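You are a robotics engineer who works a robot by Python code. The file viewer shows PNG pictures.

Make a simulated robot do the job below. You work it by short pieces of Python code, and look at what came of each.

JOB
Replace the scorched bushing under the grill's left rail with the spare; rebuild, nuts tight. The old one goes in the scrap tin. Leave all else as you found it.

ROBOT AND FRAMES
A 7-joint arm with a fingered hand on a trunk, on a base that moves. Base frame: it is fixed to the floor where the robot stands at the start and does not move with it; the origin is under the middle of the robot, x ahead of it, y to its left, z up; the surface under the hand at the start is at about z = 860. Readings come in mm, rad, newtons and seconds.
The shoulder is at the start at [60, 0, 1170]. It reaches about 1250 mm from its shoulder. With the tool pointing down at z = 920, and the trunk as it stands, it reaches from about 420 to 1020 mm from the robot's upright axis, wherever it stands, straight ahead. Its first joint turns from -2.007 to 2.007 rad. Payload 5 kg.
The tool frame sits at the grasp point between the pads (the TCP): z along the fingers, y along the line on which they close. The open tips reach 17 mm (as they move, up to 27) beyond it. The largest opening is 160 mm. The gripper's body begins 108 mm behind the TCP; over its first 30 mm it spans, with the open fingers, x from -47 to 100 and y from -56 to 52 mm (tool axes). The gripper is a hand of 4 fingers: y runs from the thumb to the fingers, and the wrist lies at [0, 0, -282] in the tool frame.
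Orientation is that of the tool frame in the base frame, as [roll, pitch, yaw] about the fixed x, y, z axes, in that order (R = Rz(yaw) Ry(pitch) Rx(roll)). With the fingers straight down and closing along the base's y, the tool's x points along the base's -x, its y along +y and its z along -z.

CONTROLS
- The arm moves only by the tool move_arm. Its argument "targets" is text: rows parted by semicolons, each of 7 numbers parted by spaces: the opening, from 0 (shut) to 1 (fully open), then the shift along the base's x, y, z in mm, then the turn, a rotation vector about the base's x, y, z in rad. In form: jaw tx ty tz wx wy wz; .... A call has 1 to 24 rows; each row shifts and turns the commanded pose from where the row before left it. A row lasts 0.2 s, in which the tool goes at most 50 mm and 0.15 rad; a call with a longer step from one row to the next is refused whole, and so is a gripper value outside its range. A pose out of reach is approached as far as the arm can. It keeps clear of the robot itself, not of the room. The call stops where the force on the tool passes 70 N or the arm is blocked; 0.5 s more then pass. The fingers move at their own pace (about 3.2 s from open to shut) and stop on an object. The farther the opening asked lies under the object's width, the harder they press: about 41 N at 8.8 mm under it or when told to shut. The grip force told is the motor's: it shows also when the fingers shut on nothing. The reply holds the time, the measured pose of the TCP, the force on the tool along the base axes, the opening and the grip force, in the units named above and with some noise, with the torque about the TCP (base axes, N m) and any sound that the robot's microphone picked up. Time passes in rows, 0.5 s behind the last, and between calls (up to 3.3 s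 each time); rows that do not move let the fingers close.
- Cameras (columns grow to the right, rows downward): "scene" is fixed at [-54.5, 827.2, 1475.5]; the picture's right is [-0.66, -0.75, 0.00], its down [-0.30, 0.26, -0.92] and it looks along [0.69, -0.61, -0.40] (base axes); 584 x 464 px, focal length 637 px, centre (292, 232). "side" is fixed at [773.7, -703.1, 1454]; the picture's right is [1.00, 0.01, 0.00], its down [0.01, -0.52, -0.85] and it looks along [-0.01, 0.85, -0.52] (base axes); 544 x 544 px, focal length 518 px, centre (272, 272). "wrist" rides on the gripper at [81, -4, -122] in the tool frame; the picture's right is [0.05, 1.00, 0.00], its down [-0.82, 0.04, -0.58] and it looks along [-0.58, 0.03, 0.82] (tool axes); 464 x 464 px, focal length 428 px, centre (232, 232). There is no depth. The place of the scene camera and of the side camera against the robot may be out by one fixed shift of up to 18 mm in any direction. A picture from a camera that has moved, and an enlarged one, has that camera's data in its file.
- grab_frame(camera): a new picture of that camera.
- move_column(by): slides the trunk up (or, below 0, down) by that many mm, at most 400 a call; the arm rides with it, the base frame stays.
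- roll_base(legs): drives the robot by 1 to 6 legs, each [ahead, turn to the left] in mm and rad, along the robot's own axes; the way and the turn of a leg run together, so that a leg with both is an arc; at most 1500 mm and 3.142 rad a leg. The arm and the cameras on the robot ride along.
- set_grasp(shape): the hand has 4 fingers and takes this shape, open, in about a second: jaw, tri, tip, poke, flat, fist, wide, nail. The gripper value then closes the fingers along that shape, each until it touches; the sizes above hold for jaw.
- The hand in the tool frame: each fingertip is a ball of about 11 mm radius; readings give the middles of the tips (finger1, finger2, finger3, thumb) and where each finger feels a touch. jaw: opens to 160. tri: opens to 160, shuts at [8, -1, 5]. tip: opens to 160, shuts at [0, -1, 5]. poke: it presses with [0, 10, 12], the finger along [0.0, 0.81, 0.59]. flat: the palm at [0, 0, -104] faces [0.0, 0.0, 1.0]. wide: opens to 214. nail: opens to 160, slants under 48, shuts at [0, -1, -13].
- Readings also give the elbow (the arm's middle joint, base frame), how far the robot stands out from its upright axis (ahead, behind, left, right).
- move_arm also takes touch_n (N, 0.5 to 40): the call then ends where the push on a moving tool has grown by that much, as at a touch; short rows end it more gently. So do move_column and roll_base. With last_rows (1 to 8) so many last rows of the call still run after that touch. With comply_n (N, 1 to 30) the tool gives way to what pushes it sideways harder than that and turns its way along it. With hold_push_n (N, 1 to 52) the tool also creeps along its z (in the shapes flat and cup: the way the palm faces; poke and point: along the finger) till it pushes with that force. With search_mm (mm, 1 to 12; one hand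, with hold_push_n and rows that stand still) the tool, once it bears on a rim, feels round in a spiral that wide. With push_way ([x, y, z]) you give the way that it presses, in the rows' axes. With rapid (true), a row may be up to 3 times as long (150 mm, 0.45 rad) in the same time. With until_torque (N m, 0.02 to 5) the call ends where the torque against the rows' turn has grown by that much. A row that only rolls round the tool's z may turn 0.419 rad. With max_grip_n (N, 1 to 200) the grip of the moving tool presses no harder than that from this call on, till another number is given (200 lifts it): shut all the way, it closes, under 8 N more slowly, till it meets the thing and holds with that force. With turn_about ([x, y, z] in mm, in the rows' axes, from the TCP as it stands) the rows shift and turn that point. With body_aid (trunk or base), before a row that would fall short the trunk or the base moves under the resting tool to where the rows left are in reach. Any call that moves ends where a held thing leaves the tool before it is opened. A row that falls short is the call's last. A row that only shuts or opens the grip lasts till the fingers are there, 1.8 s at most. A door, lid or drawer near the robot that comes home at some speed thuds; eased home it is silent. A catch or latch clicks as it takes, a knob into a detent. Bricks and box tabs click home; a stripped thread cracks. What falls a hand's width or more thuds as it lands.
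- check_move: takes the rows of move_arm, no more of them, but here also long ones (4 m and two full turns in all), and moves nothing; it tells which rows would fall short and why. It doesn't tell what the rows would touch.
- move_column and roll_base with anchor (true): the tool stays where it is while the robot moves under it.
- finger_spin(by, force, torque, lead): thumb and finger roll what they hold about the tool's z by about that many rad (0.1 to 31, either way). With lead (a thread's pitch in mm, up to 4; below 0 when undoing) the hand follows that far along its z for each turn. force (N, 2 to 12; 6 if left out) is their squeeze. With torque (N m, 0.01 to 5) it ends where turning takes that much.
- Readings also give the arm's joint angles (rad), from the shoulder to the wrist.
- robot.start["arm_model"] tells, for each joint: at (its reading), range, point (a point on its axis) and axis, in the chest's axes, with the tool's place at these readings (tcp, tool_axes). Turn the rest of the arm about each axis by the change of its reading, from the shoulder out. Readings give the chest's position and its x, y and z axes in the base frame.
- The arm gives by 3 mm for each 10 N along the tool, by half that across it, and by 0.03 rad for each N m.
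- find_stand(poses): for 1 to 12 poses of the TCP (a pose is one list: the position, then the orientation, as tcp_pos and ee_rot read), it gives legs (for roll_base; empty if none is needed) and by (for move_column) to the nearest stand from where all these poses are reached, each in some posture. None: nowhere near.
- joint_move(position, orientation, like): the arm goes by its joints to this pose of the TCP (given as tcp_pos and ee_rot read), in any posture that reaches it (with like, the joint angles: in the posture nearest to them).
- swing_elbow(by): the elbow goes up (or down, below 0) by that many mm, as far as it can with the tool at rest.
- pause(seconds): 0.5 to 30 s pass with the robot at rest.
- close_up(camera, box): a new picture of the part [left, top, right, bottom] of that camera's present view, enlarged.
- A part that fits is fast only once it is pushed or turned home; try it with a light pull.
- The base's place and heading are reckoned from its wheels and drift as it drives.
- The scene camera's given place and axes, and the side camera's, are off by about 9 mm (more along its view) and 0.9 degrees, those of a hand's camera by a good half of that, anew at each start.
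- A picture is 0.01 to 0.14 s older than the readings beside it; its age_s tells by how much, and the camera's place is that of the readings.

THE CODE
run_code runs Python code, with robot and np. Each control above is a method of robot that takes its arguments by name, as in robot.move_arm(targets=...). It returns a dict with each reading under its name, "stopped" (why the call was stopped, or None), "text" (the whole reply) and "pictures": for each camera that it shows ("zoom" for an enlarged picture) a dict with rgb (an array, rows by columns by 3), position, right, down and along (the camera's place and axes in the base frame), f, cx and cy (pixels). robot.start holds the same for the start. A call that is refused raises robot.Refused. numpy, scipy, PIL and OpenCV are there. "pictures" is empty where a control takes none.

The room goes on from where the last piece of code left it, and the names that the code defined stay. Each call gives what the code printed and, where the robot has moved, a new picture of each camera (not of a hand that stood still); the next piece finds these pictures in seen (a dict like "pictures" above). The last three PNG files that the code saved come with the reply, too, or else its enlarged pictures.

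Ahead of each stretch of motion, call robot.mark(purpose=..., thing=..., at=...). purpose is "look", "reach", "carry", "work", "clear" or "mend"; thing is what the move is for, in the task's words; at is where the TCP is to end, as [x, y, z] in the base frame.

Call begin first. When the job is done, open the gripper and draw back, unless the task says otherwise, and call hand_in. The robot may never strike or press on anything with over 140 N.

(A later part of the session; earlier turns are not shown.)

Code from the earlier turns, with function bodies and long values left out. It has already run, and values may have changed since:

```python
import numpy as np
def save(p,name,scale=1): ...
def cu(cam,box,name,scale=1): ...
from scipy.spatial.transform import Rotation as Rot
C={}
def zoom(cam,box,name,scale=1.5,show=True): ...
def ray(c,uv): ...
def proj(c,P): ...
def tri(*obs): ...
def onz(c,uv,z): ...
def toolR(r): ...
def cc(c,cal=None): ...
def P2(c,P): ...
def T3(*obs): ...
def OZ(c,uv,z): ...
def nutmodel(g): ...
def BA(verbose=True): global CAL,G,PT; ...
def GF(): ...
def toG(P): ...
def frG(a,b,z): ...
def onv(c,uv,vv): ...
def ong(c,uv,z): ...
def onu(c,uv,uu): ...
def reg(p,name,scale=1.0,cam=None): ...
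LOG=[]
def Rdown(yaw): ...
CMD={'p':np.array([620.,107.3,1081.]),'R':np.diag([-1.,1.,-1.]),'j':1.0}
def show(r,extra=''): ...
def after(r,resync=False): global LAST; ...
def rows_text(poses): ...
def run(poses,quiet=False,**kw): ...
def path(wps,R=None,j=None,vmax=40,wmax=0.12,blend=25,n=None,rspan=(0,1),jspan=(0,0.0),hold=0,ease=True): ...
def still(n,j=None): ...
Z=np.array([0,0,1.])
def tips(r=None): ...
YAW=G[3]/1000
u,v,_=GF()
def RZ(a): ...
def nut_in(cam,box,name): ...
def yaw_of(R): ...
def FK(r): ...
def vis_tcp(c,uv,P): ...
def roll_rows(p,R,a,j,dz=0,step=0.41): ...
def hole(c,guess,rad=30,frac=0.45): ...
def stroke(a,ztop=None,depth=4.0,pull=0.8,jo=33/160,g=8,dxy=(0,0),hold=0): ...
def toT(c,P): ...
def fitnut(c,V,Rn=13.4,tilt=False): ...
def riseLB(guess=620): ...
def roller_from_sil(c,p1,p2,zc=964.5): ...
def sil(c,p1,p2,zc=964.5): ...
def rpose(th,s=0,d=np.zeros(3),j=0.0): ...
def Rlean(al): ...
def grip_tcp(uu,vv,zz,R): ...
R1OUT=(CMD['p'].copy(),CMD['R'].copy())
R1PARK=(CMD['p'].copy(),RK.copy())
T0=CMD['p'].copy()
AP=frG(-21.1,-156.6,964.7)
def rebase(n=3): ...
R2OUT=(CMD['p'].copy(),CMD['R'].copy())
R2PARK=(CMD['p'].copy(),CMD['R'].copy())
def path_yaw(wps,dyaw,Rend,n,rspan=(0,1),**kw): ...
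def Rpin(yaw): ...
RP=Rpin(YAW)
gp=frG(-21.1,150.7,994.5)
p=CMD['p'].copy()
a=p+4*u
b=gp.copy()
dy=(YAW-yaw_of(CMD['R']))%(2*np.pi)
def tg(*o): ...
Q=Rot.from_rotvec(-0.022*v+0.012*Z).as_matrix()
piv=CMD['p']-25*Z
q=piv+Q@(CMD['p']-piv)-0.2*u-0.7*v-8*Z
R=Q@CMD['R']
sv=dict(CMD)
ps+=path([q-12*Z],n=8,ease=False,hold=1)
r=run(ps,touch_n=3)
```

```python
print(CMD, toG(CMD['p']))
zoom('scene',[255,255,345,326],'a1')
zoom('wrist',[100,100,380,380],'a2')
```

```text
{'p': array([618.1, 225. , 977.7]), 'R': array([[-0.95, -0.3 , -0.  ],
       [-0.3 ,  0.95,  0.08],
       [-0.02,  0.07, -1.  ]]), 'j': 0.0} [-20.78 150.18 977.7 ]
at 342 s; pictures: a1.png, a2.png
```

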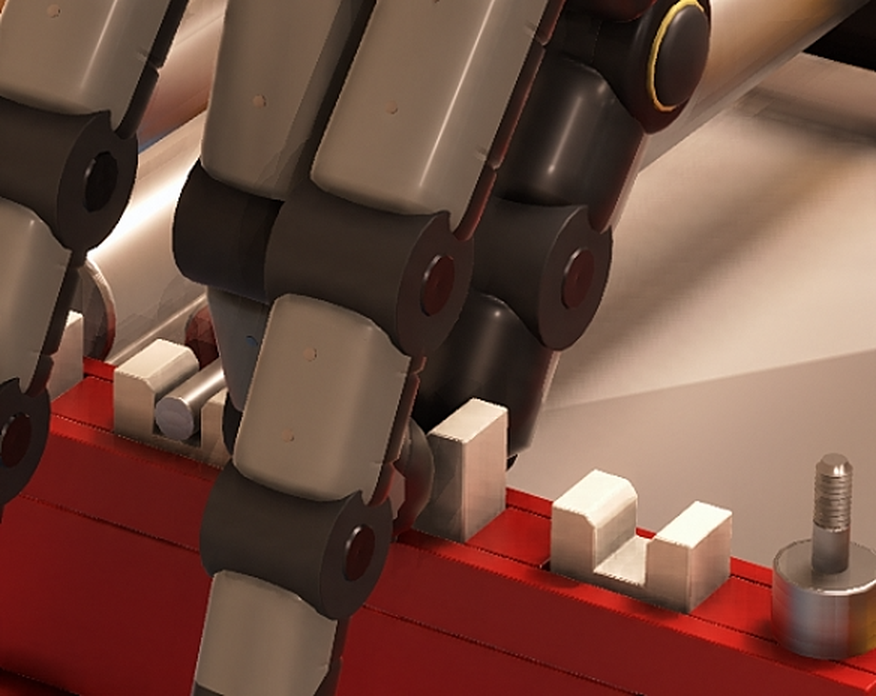

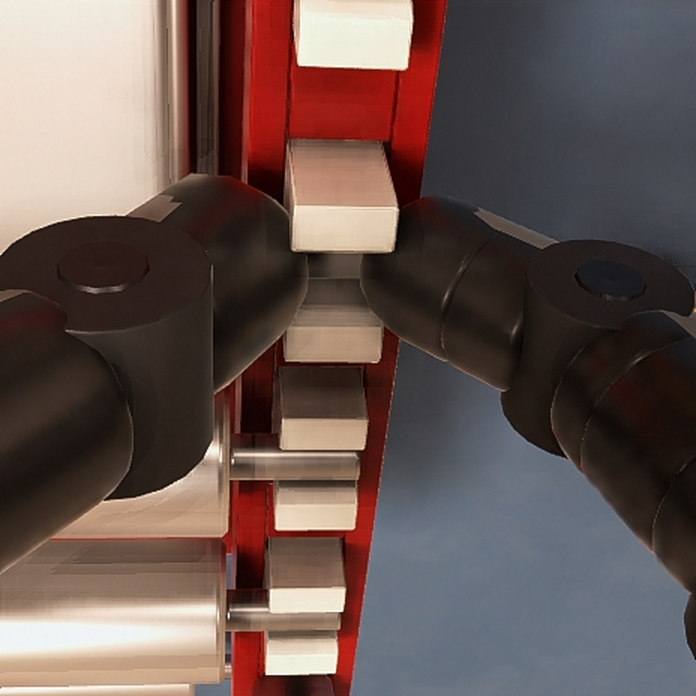

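```python
robot.mark(purpose='clear',thing='spare bushing',at=list(CMD['p']+Z*20))
CMD['R']=Rpin(YAW) if Rot.from_matrix(CMD['R']@Rpin(YAW).T).magnitude()<0.03 else CMD['R']
print(Rot.from_matrix(CMD['R']@Rpin(YAW).T).magnitude())
p=CMD['p'].copy();R=CMD['R']
jo=27/160
ps=[(p,R,jo),(p,R,jo)]+[(p+Z*d,R,jo) for d in (3,9,17,22)]
r=run(ps)
zoom('scene',[255,255,345,326],'a1')
zoom('wrist',[100,100,380,380],'a2')
```

```text
0.0
t=344.3 stop=None tcp=[618.1 224.4 998.9] G=[-20.95 149.61 998.9 ] cmd-err=[ 0.  -0.6 -0.8] roterr(mrad)=[  9.48 -22.2   15.1 ] F=[-0.1, -0.2, -0.6] M=[0.03, -0.01, 0.01] gap=27.4 grip=0.0
at 344 s; pictures: scene, wrist, side, a1.png, a2.png
```

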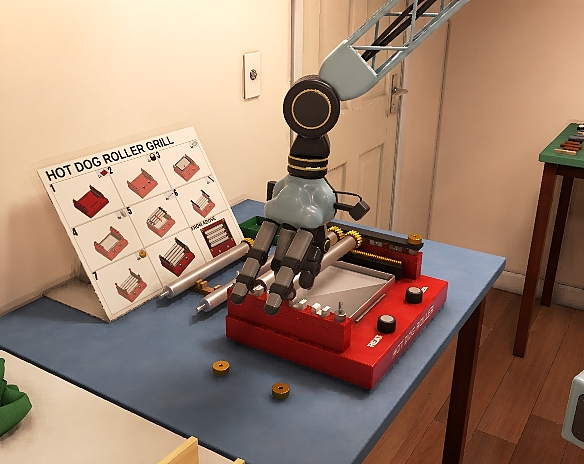

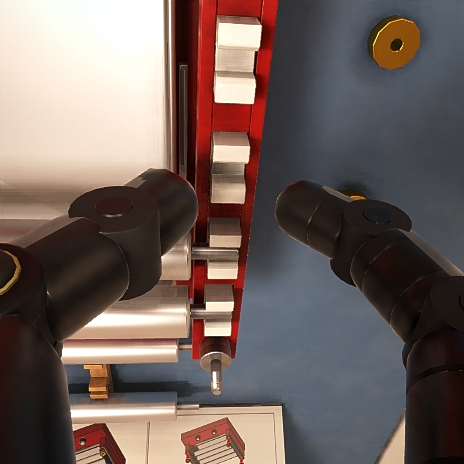

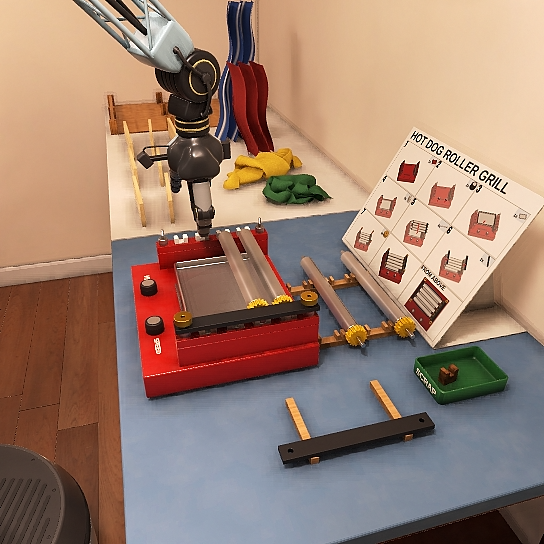

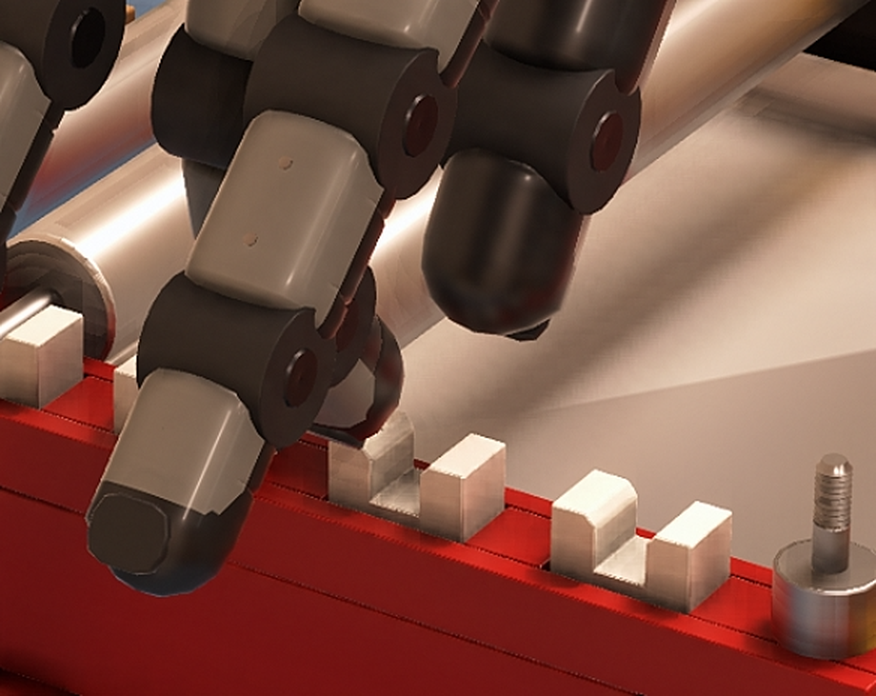

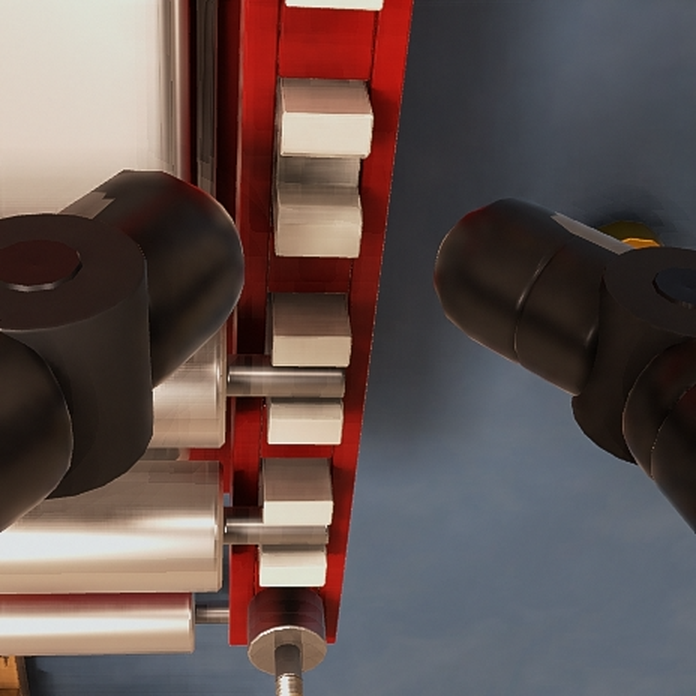

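```python
zoom('scene',[285,290,335,325],'a3',1.5)
zoom('side',[165,215,235,265],'a4',1.5)
for nm,px in [('b4',(38,344)),('sp',(463,481)),('b1',(690,546))]:
    print(nm,onv('a1',px,156.9))
print(R1PARK,R2PARK,R1OUT,R2OUT)
print(T0,toG(T0),AP,toG(AP))
print([k for k in C.keys()])
```

```text
b4 [ 50.31 156.9  970.84]
sp [-34.17 156.9  970.03]
b1 [-76.62 156.9  971.1 ]
(array([958.36, 152.26, 890.  ]), array([[-0.29,  0.94,  0.2 ],
       [ 0.96,  0.28,  0.06],
       [ 0.  ,  0.21, -0.98]])) (array([872.2, 126.2, 888.5]), array([[-0.28,  0.96,  0.  ],
       [ 0.96,  0.28,  0.  ],
       [ 0.  ,  0.  , -1.  ]])) (array([613.02,  82.58, 982.9 ]), array([[-0.29,  0.84,  0.46],
       [ 0.96,  0.21,  0.21],
       [ 0.08,  0.5 , -0.86]])) (array([654.17,  93.04, 983.23]), array([[-0.29,  0.84,  0.46],
       [ 0.96,  0.21,  0.21],
       [ 0.08,  0.5 , -0.86]]))
[660.23  71.9  971.2 ] [-24.27  -8.57 971.2 ] [705.67 -69.02 964.7 ] [ -21.1 -156.6  964.7]
['scene0', 'wrist0', 'side0', 's1', 'd1', 'w1', 'd2', 's2', 's3', 'd3', 'w2', 'w3', 's4', 's5', 'd4', 's6', 'w4', 'w5', 'w6', 'w7', 'd5', 'tmp', 'w8', 'w9', 'w10', 's7', 'd6', 'w11', 'd7', 'w12', 'w13', 's8', 'w14', 's9', 'w15', 'd8', 'd9', 'w16', 's10', 'w17', 'w18', 'w19', 'w20', 'w21', 'd10', 'wRailSeat', 's11', 'wRailUp', 'd11', 'd12', 'w22', 'w23', 'wGear0', 'w24', 'dGear0', 'w25', 'd13', 'w26', 'd14', 's12', 'w27', 'd15', 'wR1seat', 'wR1gear', 'd16', 'sR1out', 'dR1out', 'wR1out', 'dR1up', 'd17', 'w28', 's13', 'wR1park', 'w29', 'wR2seat', 'sR2out', 'dR2out', 'wR2out', 'sR2outL', 'd18', 'w30', 'wSpare', 'dSpare', 'wR2park', 'w31', 's14', 'wBseat', 'wBup', 'dBup', 'sBup', 'd19', 'w32', 'w33', 'd20', 'w34', 'w35', 'd21', 's15', 'a1', 'a2', 'a3', 'a4']
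at 344 s; pictures: a3.png, a4.png
```

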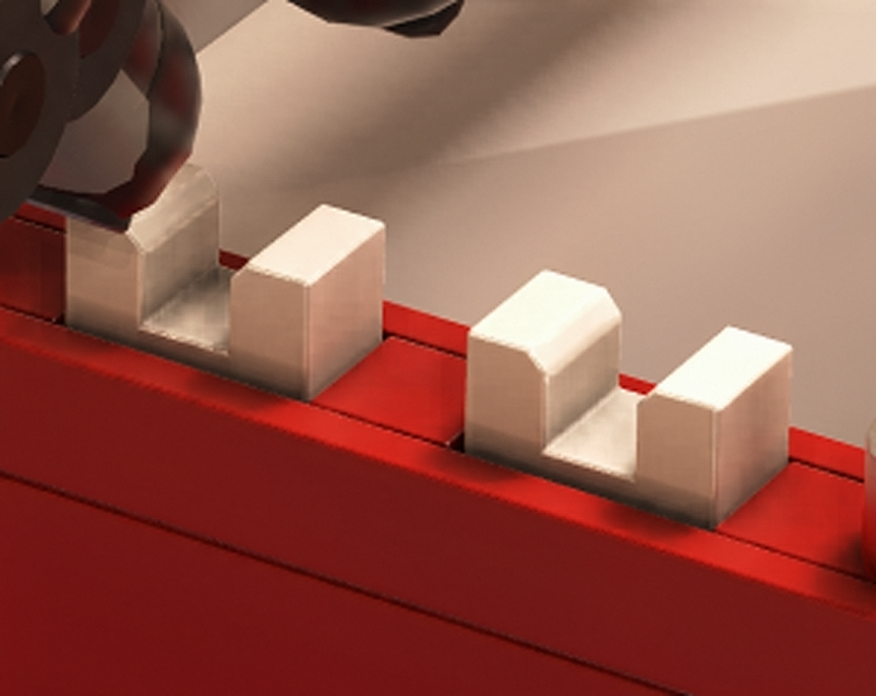

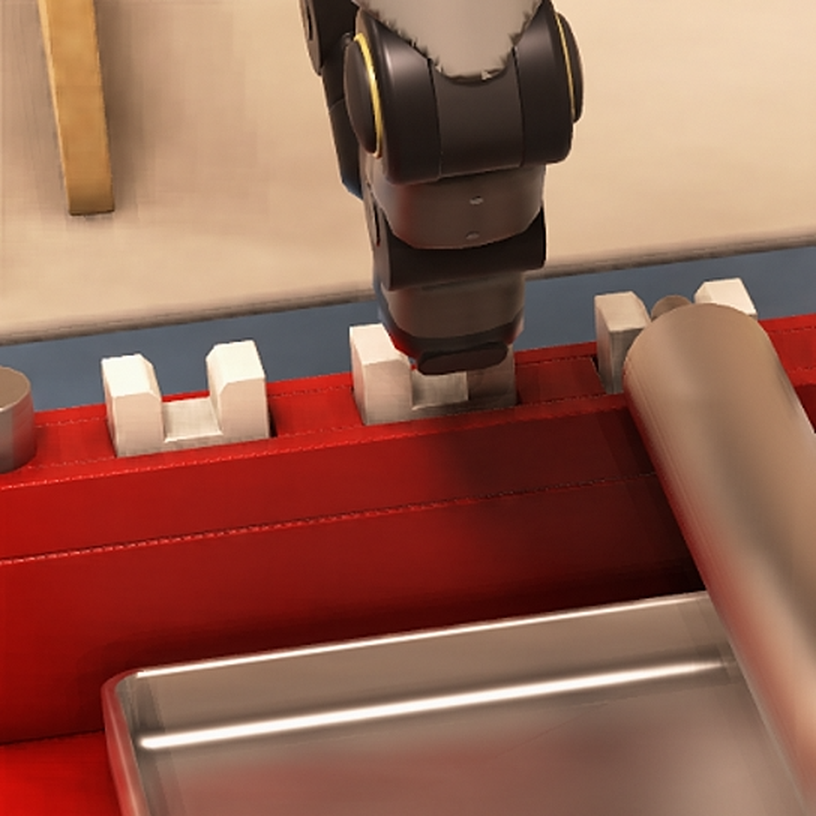

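```python
from PIL import Image
def mont(names,fn,h=700):
    ims=[C[n]['im'] for n in names]
    ims=[i.resize((int(i.width*h/i.height),h)) for i in ims]
    M=Image.new('RGB',(sum(i.width for i in ims),h));x=0
    for i in ims: M.paste(i,(x,0));x+=i.width
    M.save(fn)
mont(['wR2seat','wR2park'],'m1.png')
mont(['dR2out','sR2out'],'m2.png')
mont(['wR2out','sR2outL'],'m3.png')
for k in ['wR2seat','wR2park','dR2out','sR2out','wR2out']: print(k,C[k]['im'].size,C[k].keys())
for i,l in enumerate(LOG[-26:]):
    print(i,round(l['time'],1) if 'time' in l else '',toG(l['tcp_pos']),l.get('stopped'),l.get('force'),l.get('opening'))
print(LOG[-1].keys())
```

```text
wR2seat (928, 928) dict_keys(['position', 'right', 'down', 'along', 'f', 'cx', 'cy', 'cam', 'im', 'R', 't'])
wR2park (928, 928) dict_keys(['position', 'right', 'down', 'along', 'f', 'cx', 'cy', 'cam', 'im', 'R', 't'])
dR2out (1088, 1088) dict_keys(['position', 'right', 'down', 'along', 'f', 'cx', 'cy', 'cam', 'im'])
sR2out (1168, 928) dict_keys(['position', 'right', 'down', 'along', 'f', 'cx', 'cy', 'cam', 'im'])
wR2out (1067, 1067) dict_keys(['position', 'right', 'down', 'along', 'f', 'cx', 'cy', 'cam', 'im', 'R', 't'])
0 282.2 [-35.21 -11.56 992.9 ] None None None
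1 284.4 [-24.61  -8.57 971.  ] stopped in row 7: the force on the tool changed by as much as was asked; the commanded pose now lies on the row's line, as far along as the tool got None None
2 286.3 [-24.22 -10.05 967.5 ] None None None
3 288.6 [-24.13 -11.85 979.2 ] None None None
4 290.8 [-23.93  13.25 983.4 ] None None None
5 292.5 [ -24.4    14.12 1008.4 ] None None None
6 295.6 [194.45 -18.75 911.8 ] None None None
7 298.6 [194.37 -17.27 888.5 ] stopped in row 12: the force on the tool changed by as much as was asked; the commanded pose now lies on the row's line, as far along as the tool got None None
8 300.8 [195.9  -15.64 924.  ] None None None
9 304.4 [ -21.83  149.45 1055.1 ] None None None
10 305.3 [ -21.84  149.77 1055.4 ] None None None
11 308.8 [-21.68 151.7  999.4 ] None None None
12 312.3 [-21.53 150.09 976.3 ] None None None
13 314.5 [-19.92 150.97 998.6 ] None None None
14 319.8 [ 289.88 -260.93  936.1 ] None None None
15 320.8 [ 292.15 -258.9   900.5 ] None None None
16 322.2 [ 293.97 -259.45  895.3 ] stopped in row 5: the force on the tool changed by as much as was asked; the commanded pose now lies on the row's line, as far along as the tool got None None
17 324.5 [ 288.83 -257.8   935.9 ] None None None
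18 326.8 [ 153.51 -190.94  914.9 ] None None None
19 328.9 [ 154.11 -186.84  886.5 ] None None None
20 330.9 [ 153.69 -186.5   885.  ] None None None
21 332.0 [ 152.2  -186.58  915.4 ] None None None
22 337.1 [  15.79   83.62 1052.5 ] None None None
23 338.9 [-19.89 151.06 994.9 ] None None None
24 341.6 [-20.78 150.18 977.7 ] stopped in row 11: the force on the tool changed by as much as was asked; the commanded pose now lies on the row's line, as far along as the tool got None None
25 344.3 [-20.95 149.61 998.9 ] None None None
dict_keys(['stopped', 'text', 'time', 'tcp_pos', 'ee_rot', 'contact_force', 'moment', 'finger_gap', 'finger_force', 'shape', 'fingertips', 'joint angles', 'elbow', "joints allow a turn about the tool's z of", 'trunk travel left (down, up)', 'robot x, y, heading', 'stands out', 'chest position', 'chest axes'])
at 344 s; pictures: m1.png, m2.png, m3.png
```

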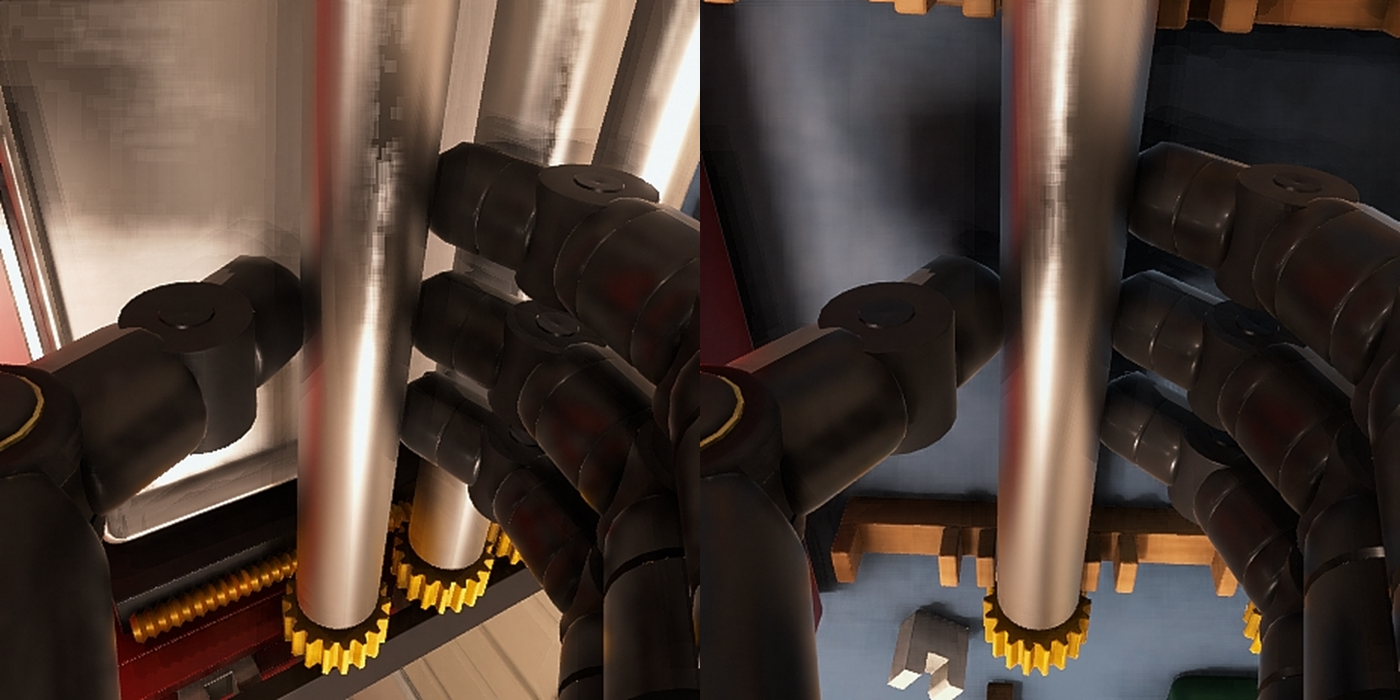

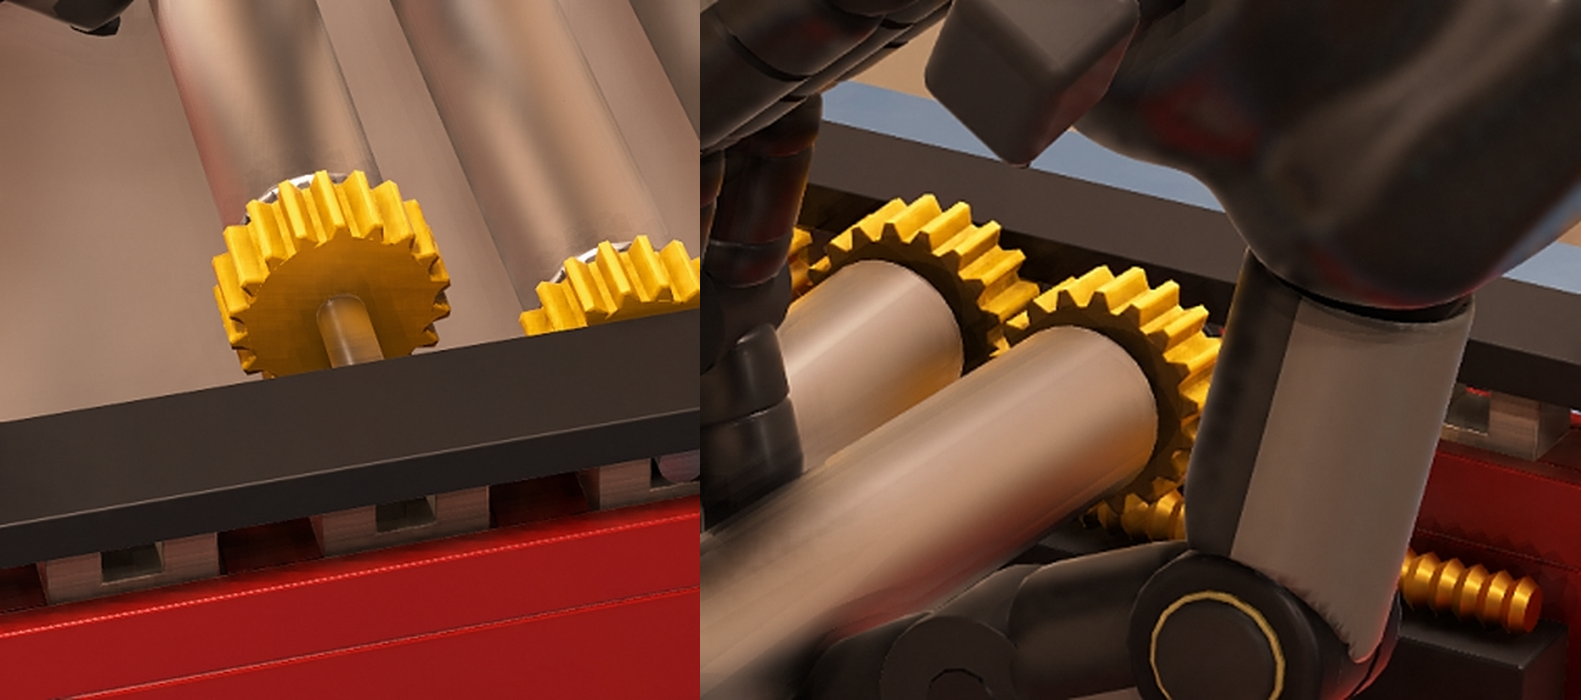

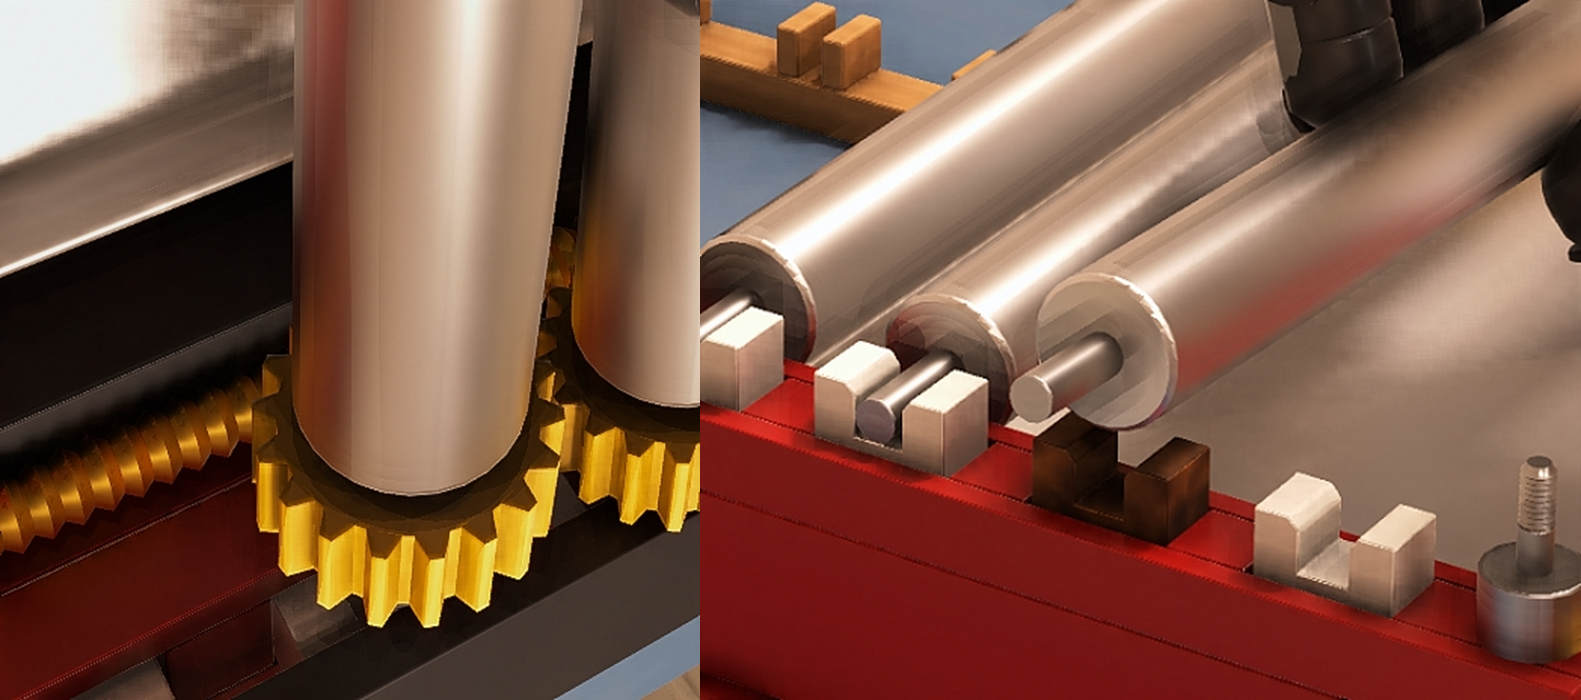

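```python
tp=R2PARK[0].copy()
robot.mark(purpose='reach',thing='roller 2',at=list(tp))
r=robot.set_grasp(shape='jaw');after(r);show(r);CMD['j']=1.0
RK0=Rlean(0)
ps=path([frG(-18,147,1048),frG(190,-14,1040),tp+Z*22],R=RK0,j=40/160,vmax=42,wmax=0.14,blend=45,rspan=(0.08,0.7),jspan=(0,0.0))
print(len(ps))
for p,R,j in ps: print(toG(p),round(yaw_of(R),2),round(j,2))
```

```text
t=345.2 stop=None tcp=[618.1 224.2 998.8] G=[-21.01 149.42 998.8 ] cmd-err=[ 0.  -0.8 -0.9] roterr(mrad)=[  7.93 -20.58  14.08] F=[0.4, -0.4, 0.4] M=[-0.02, 0.03, -0.03] gap=159.9 grip=0.1 
20
[ -20.26  149.58 1008.77] 0.29 0.25
[ -19.    148.23 1026.88] 0.29 0.25
[  -7.4   138.9  1042.73] 0.19 0.25
[  10.21  125.17 1046.59] 0.05 0.25
[  28.21  111.24 1046.22] -0.09 0.25
[  46.2    97.31 1045.53] -0.23 0.25
[  64.19   83.38 1044.84] -0.37 0.25
[  82.18   69.45 1044.15] -0.51 0.25
[ 100.18   55.53 1043.45] -0.65 0.25
[ 118.17   41.6  1042.76] -0.79 0.25
[ 136.16   27.67 1042.07] -0.93 0.25
[ 154.16   13.74 1041.38] -1.07 0.25
[ 171.74    0.14 1037.11] -1.21 0.25
[ 185.41  -10.43 1022.85] -1.28 0.25
[ 191.06  -14.79 1001.46] -1.28 0.25
[192.07 -15.55 978.73] -1.28 0.25
[192.84 -16.12 955.99] -1.28 0.25
[193.61 -16.69 933.24] -1.28 0.25
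[194.14 -17.09 917.32] -1.28 0.25
[194.37 -17.27 910.5 ] -1.28 0.25
at 345 s; pictures: scene, wrist, side
```

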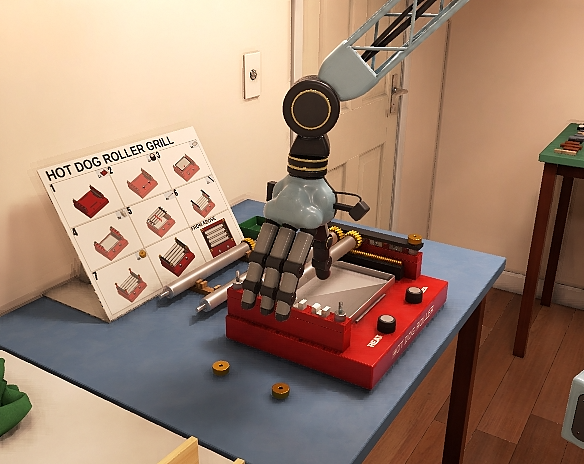

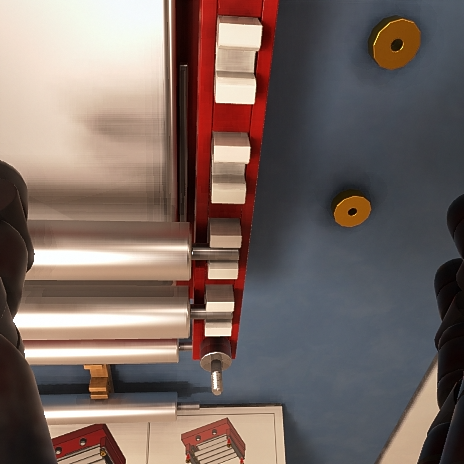

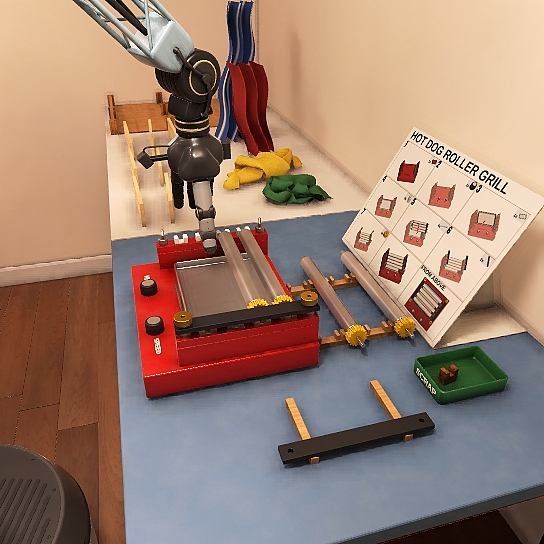

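```python
ps=path([frG(-18,147,1048),frG(192,-16,1040),tp+Z*4],R=RK0,j=40/160,n=21,blend=45,rspan=(0.08,0.66),jspan=(0,0.0))
ps+=[(tp,RK0,40/160)]
r=run(ps,max_grip_n=25)
print(r['joint angles'])
zoom('wrist',[0,0,464,464],'a5',2)
mont(['wR2park','a5'],'m1.png')
```

```text
t=350.0 stop=None tcp=[871.  124.  887.7] G=[192.59 -19.03 887.7 ] cmd-err=[-1.2 -2.2 -0.8] roterr(mrad)=[-23.12  -6.47  13.67] F=[-0.5, 0.8, -0.5] M=[-0.01, 0.0, 0.0] gap=39.6 grip=0.1 
[0.0, 0.974, 0.279, 1.29, -0.321, 0.918, 0.052]
at 350 s; pictures: scene, wrist, side, a5.png, m1.png
```

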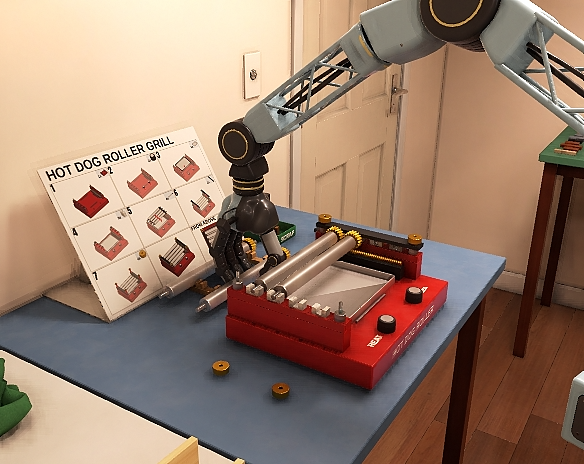

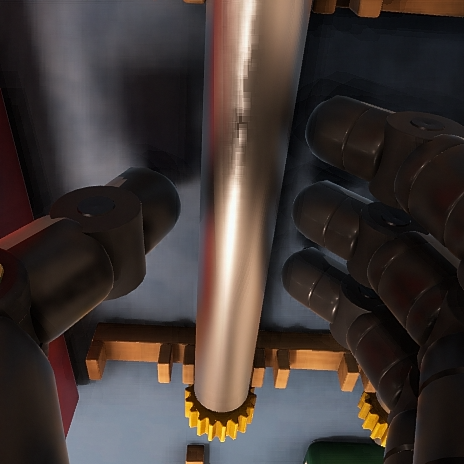

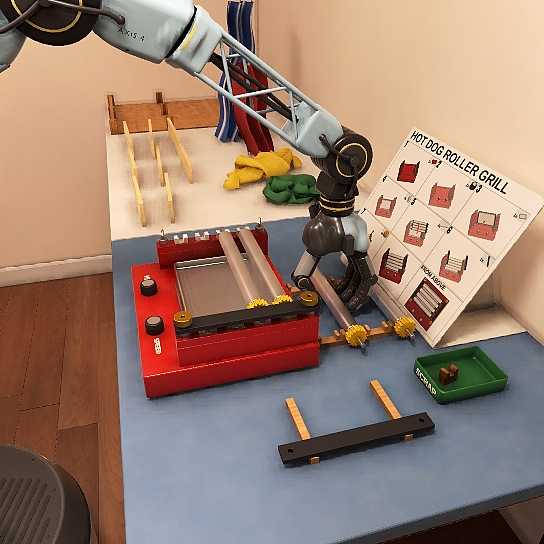

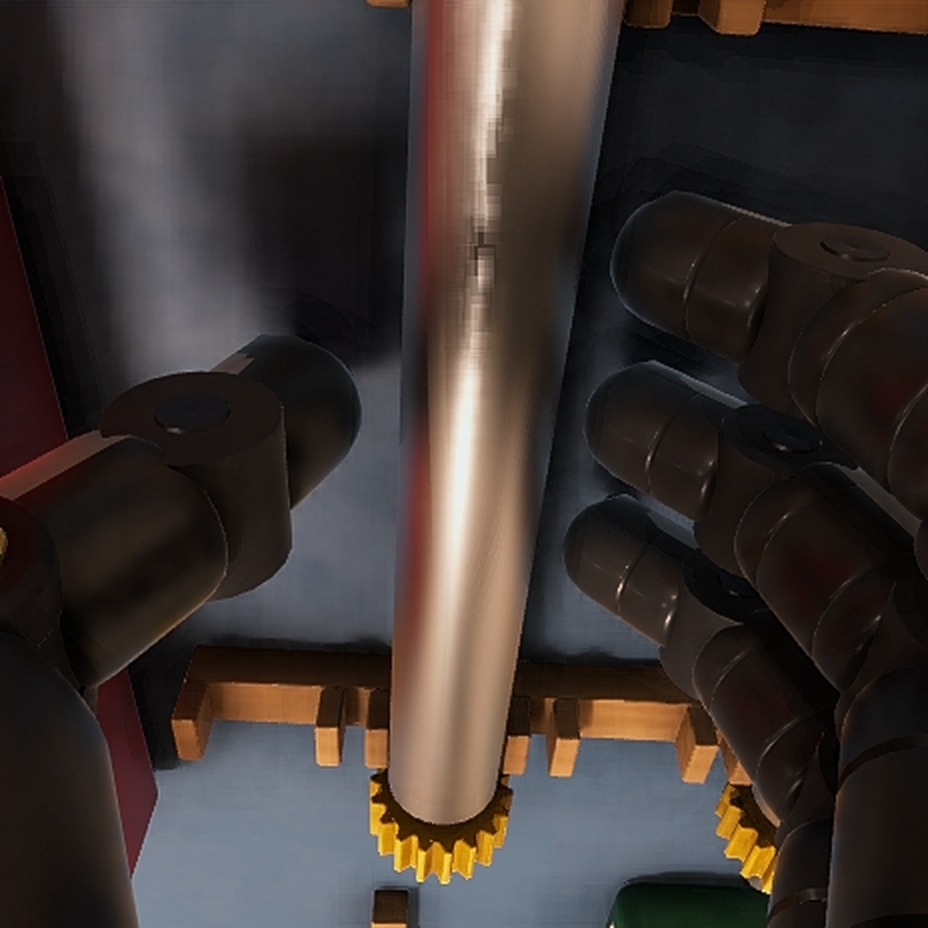

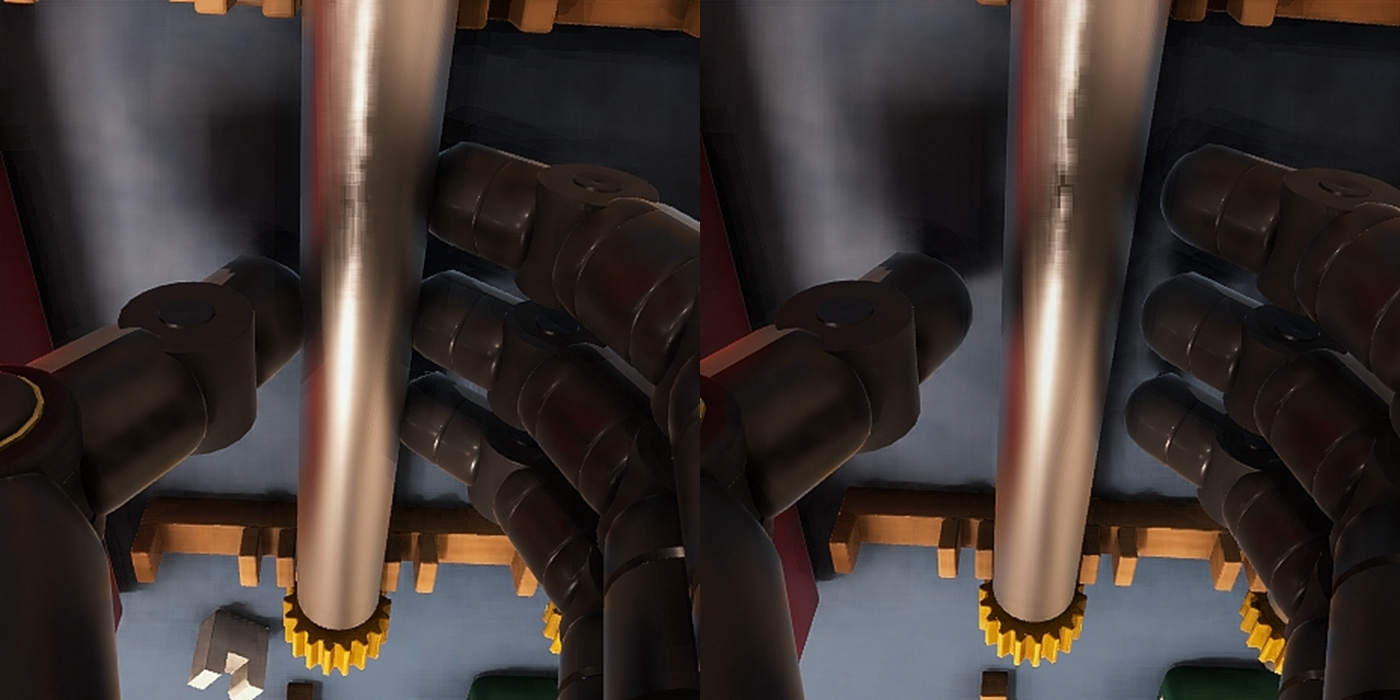

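```python
import cv2
def gray(n): return cv2.cvtColor(np.asarray(C[n]['im']),cv2.COLOR_RGB2GRAY)
def track(a,b,pts,win=21,guess=None):
    A,B=gray(a),gray(b)
    p0=np.float32(pts).reshape(-1,1,2)
    p1=p0.copy() if guess is None else np.float32(guess).reshape(-1,1,2)
    p1,st,er=cv2.calcOpticalFlowPyrLK(A,B,p0,p1,winSize=(win,win),maxLevel=2,flags=cv2.OPTFLOW_USE_INITIAL_FLOW)
    return p1.reshape(-1,2),er.ravel()
pts=[(185,755),(328,765),(562,772),(695,780),(198,650),(740,30),(650,22),(440,878),(405,865),(378,820),(505,830)]
p1,er=track('a5','wR2park',pts,31)
for a,b,e in zip(pts,p1,er): print(a,b-a,e)
print(toG(C['a5']['position']),toG(C['wR2park']['position']))
print(Rot.from_matrix(C['a5']['R']@C['wR2park']['R'].T).as_rotvec()*1000, Rot.from_matrix(RK0@R2PARK[1].T).as_rotvec()*1000)
```

```text
(185, 755) [ 3.28 14.39] 6.588092
(328, 765) [ 1.89 11.24] 7.2864203
(562, 772) [1.33 9.45] 5.6958895
(695, 780) [2.6  7.58] 6.2795916
(198, 650) [-59.85  44.68] 14.874285
(740, 30) [-26.42   8.43] 4.1210003
(650, 22) [-15.62   9.96] 9.443093
(440, 878) [11.74 11.25] 12.002569
(405, 865) [11.58 14.39] 10.121813
(378, 820) [ 8.29 15.6 ] 17.39139
(505, 830) [10.03  5.85] 10.934021
[ 187.55   63.58 1007.4 ] [ 190.72   64.09 1011.2 ]
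[-19.84  -7.4   16.09] [0. 0. 7.]
at 350 s; pictures: none, as the robot has not moved
```

```python
e=np.array([-22.0,-7.6,14.3])/1000
CMD['R']=Rot.from_rotvec(e).as_matrix()@CMD['R']
CMD['p']=CMD['p']+np.array([-0.5,-1.2,-0.8])
Rg=Rlean(0)
ps=[(tp+np.array([0.5,0.6,0]),Rg,33/160)]
ps+=[(ps[0][0],Rg,0.0)]
r=run(ps,max_grip_n=25);print(r.get('touch'))
zoom('wrist',[0,0,464,464],'a5',2,False)
mont(['wR2park','a5'],'m1.png')
```

```text
t=352.3 stop=None tcp=[872.5 127.  888.3] G=[194.89 -16.59 888.3 ] cmd-err=[-0.2  0.2 -0.2] roterr(mrad)=[1.75 1.14 0.68] F=[-0.2, 0.2, 0.5] M=[0.0, -0.01, -0.03] gap=22.6 grip=24.4 
[[30.8, 12.3, 5.0], [-0.2, 12.4, 5.2], [-30.1, 12.2, 4.2], [0.5, -14.0, 4.0]]
at 352 s; pictures: scene, wrist, side, m1.png
```

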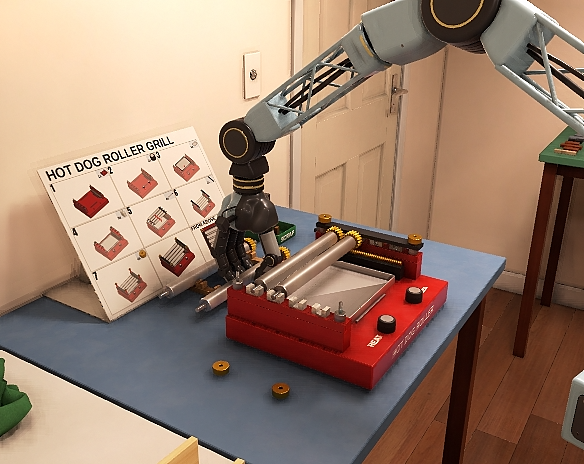

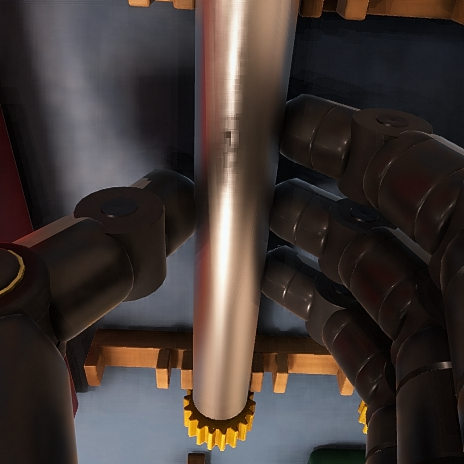

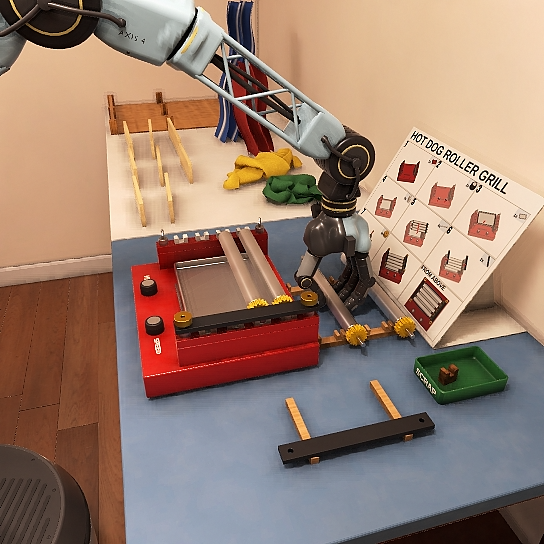

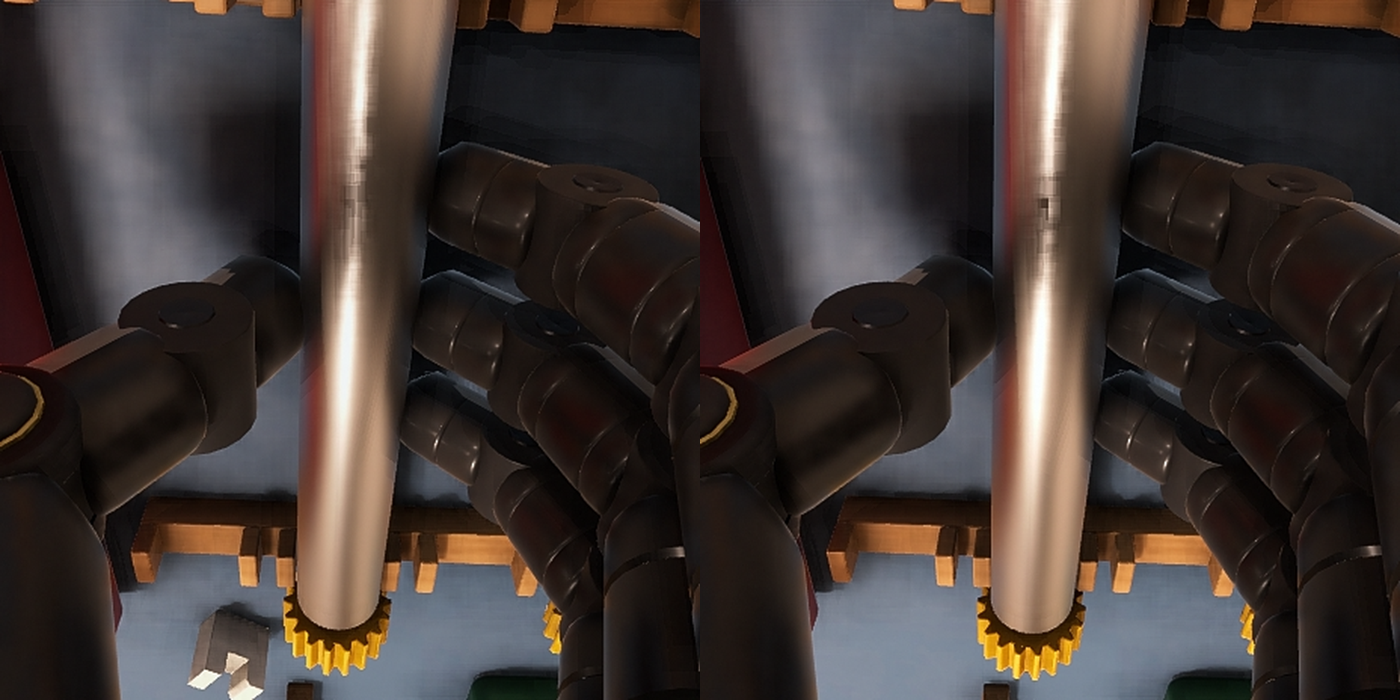

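```python
Pout,Rout=R2OUT[0].copy(),R2OUT[1].copy()
Pout=Pout+Rout[:,1]*1.4+u*0.8+v*1.0
robot.mark(purpose='carry',thing='roller 2',at=list(T0))
p0=CMD['p'].copy()
ps=path([p0+Z*70,frG(178,-12,1045),frG(-20,15,1048),Pout+Z*18],R=Rout,n=22,blend=40,rspan=(0.25,0.8))
ps=[(p0+Z*3,CMD['R'],0.0)]+ps
print(max(np.linalg.norm(a[0]-b[0]) for a,b in zip(ps,ps[1:])))
r=run(ps);print(r.get('touch'),r['joint angles'])
zoom('wrist',[130,330,290,464],'a6',2.3,False)
zoom('side',[195,275,265,345],'a7',2,False)
mont(['wR2out','a6'],'m1.png');mont(['dR2out','a7'],'m2.png')
```

```text
18.891635948250425
t=357.4 stop=None tcp=[ 655.3   96.  1004.3] G=[ -22.09   15.93 1004.3 ] cmd-err=[-0.53  1.48  2.37] roterr(mrad)=[2.39 5.93 4.08] F=[-1.1, -1.2, -1.7] M=[-0.01, 0.0, -0.02] gap=21.4 grip=24.7 
[[30.0, 10.7, 4.7], [0.0, 10.9, 4.9], [-30.0, 11.8, 4.5], [0.0, -15.0, 3.9]] [0.382, 0.38, 0.524, 2.293, -0.103, 0.023, -0.11]
at 357 s; pictures: scene, wrist, side, m1.png, m2.png
```

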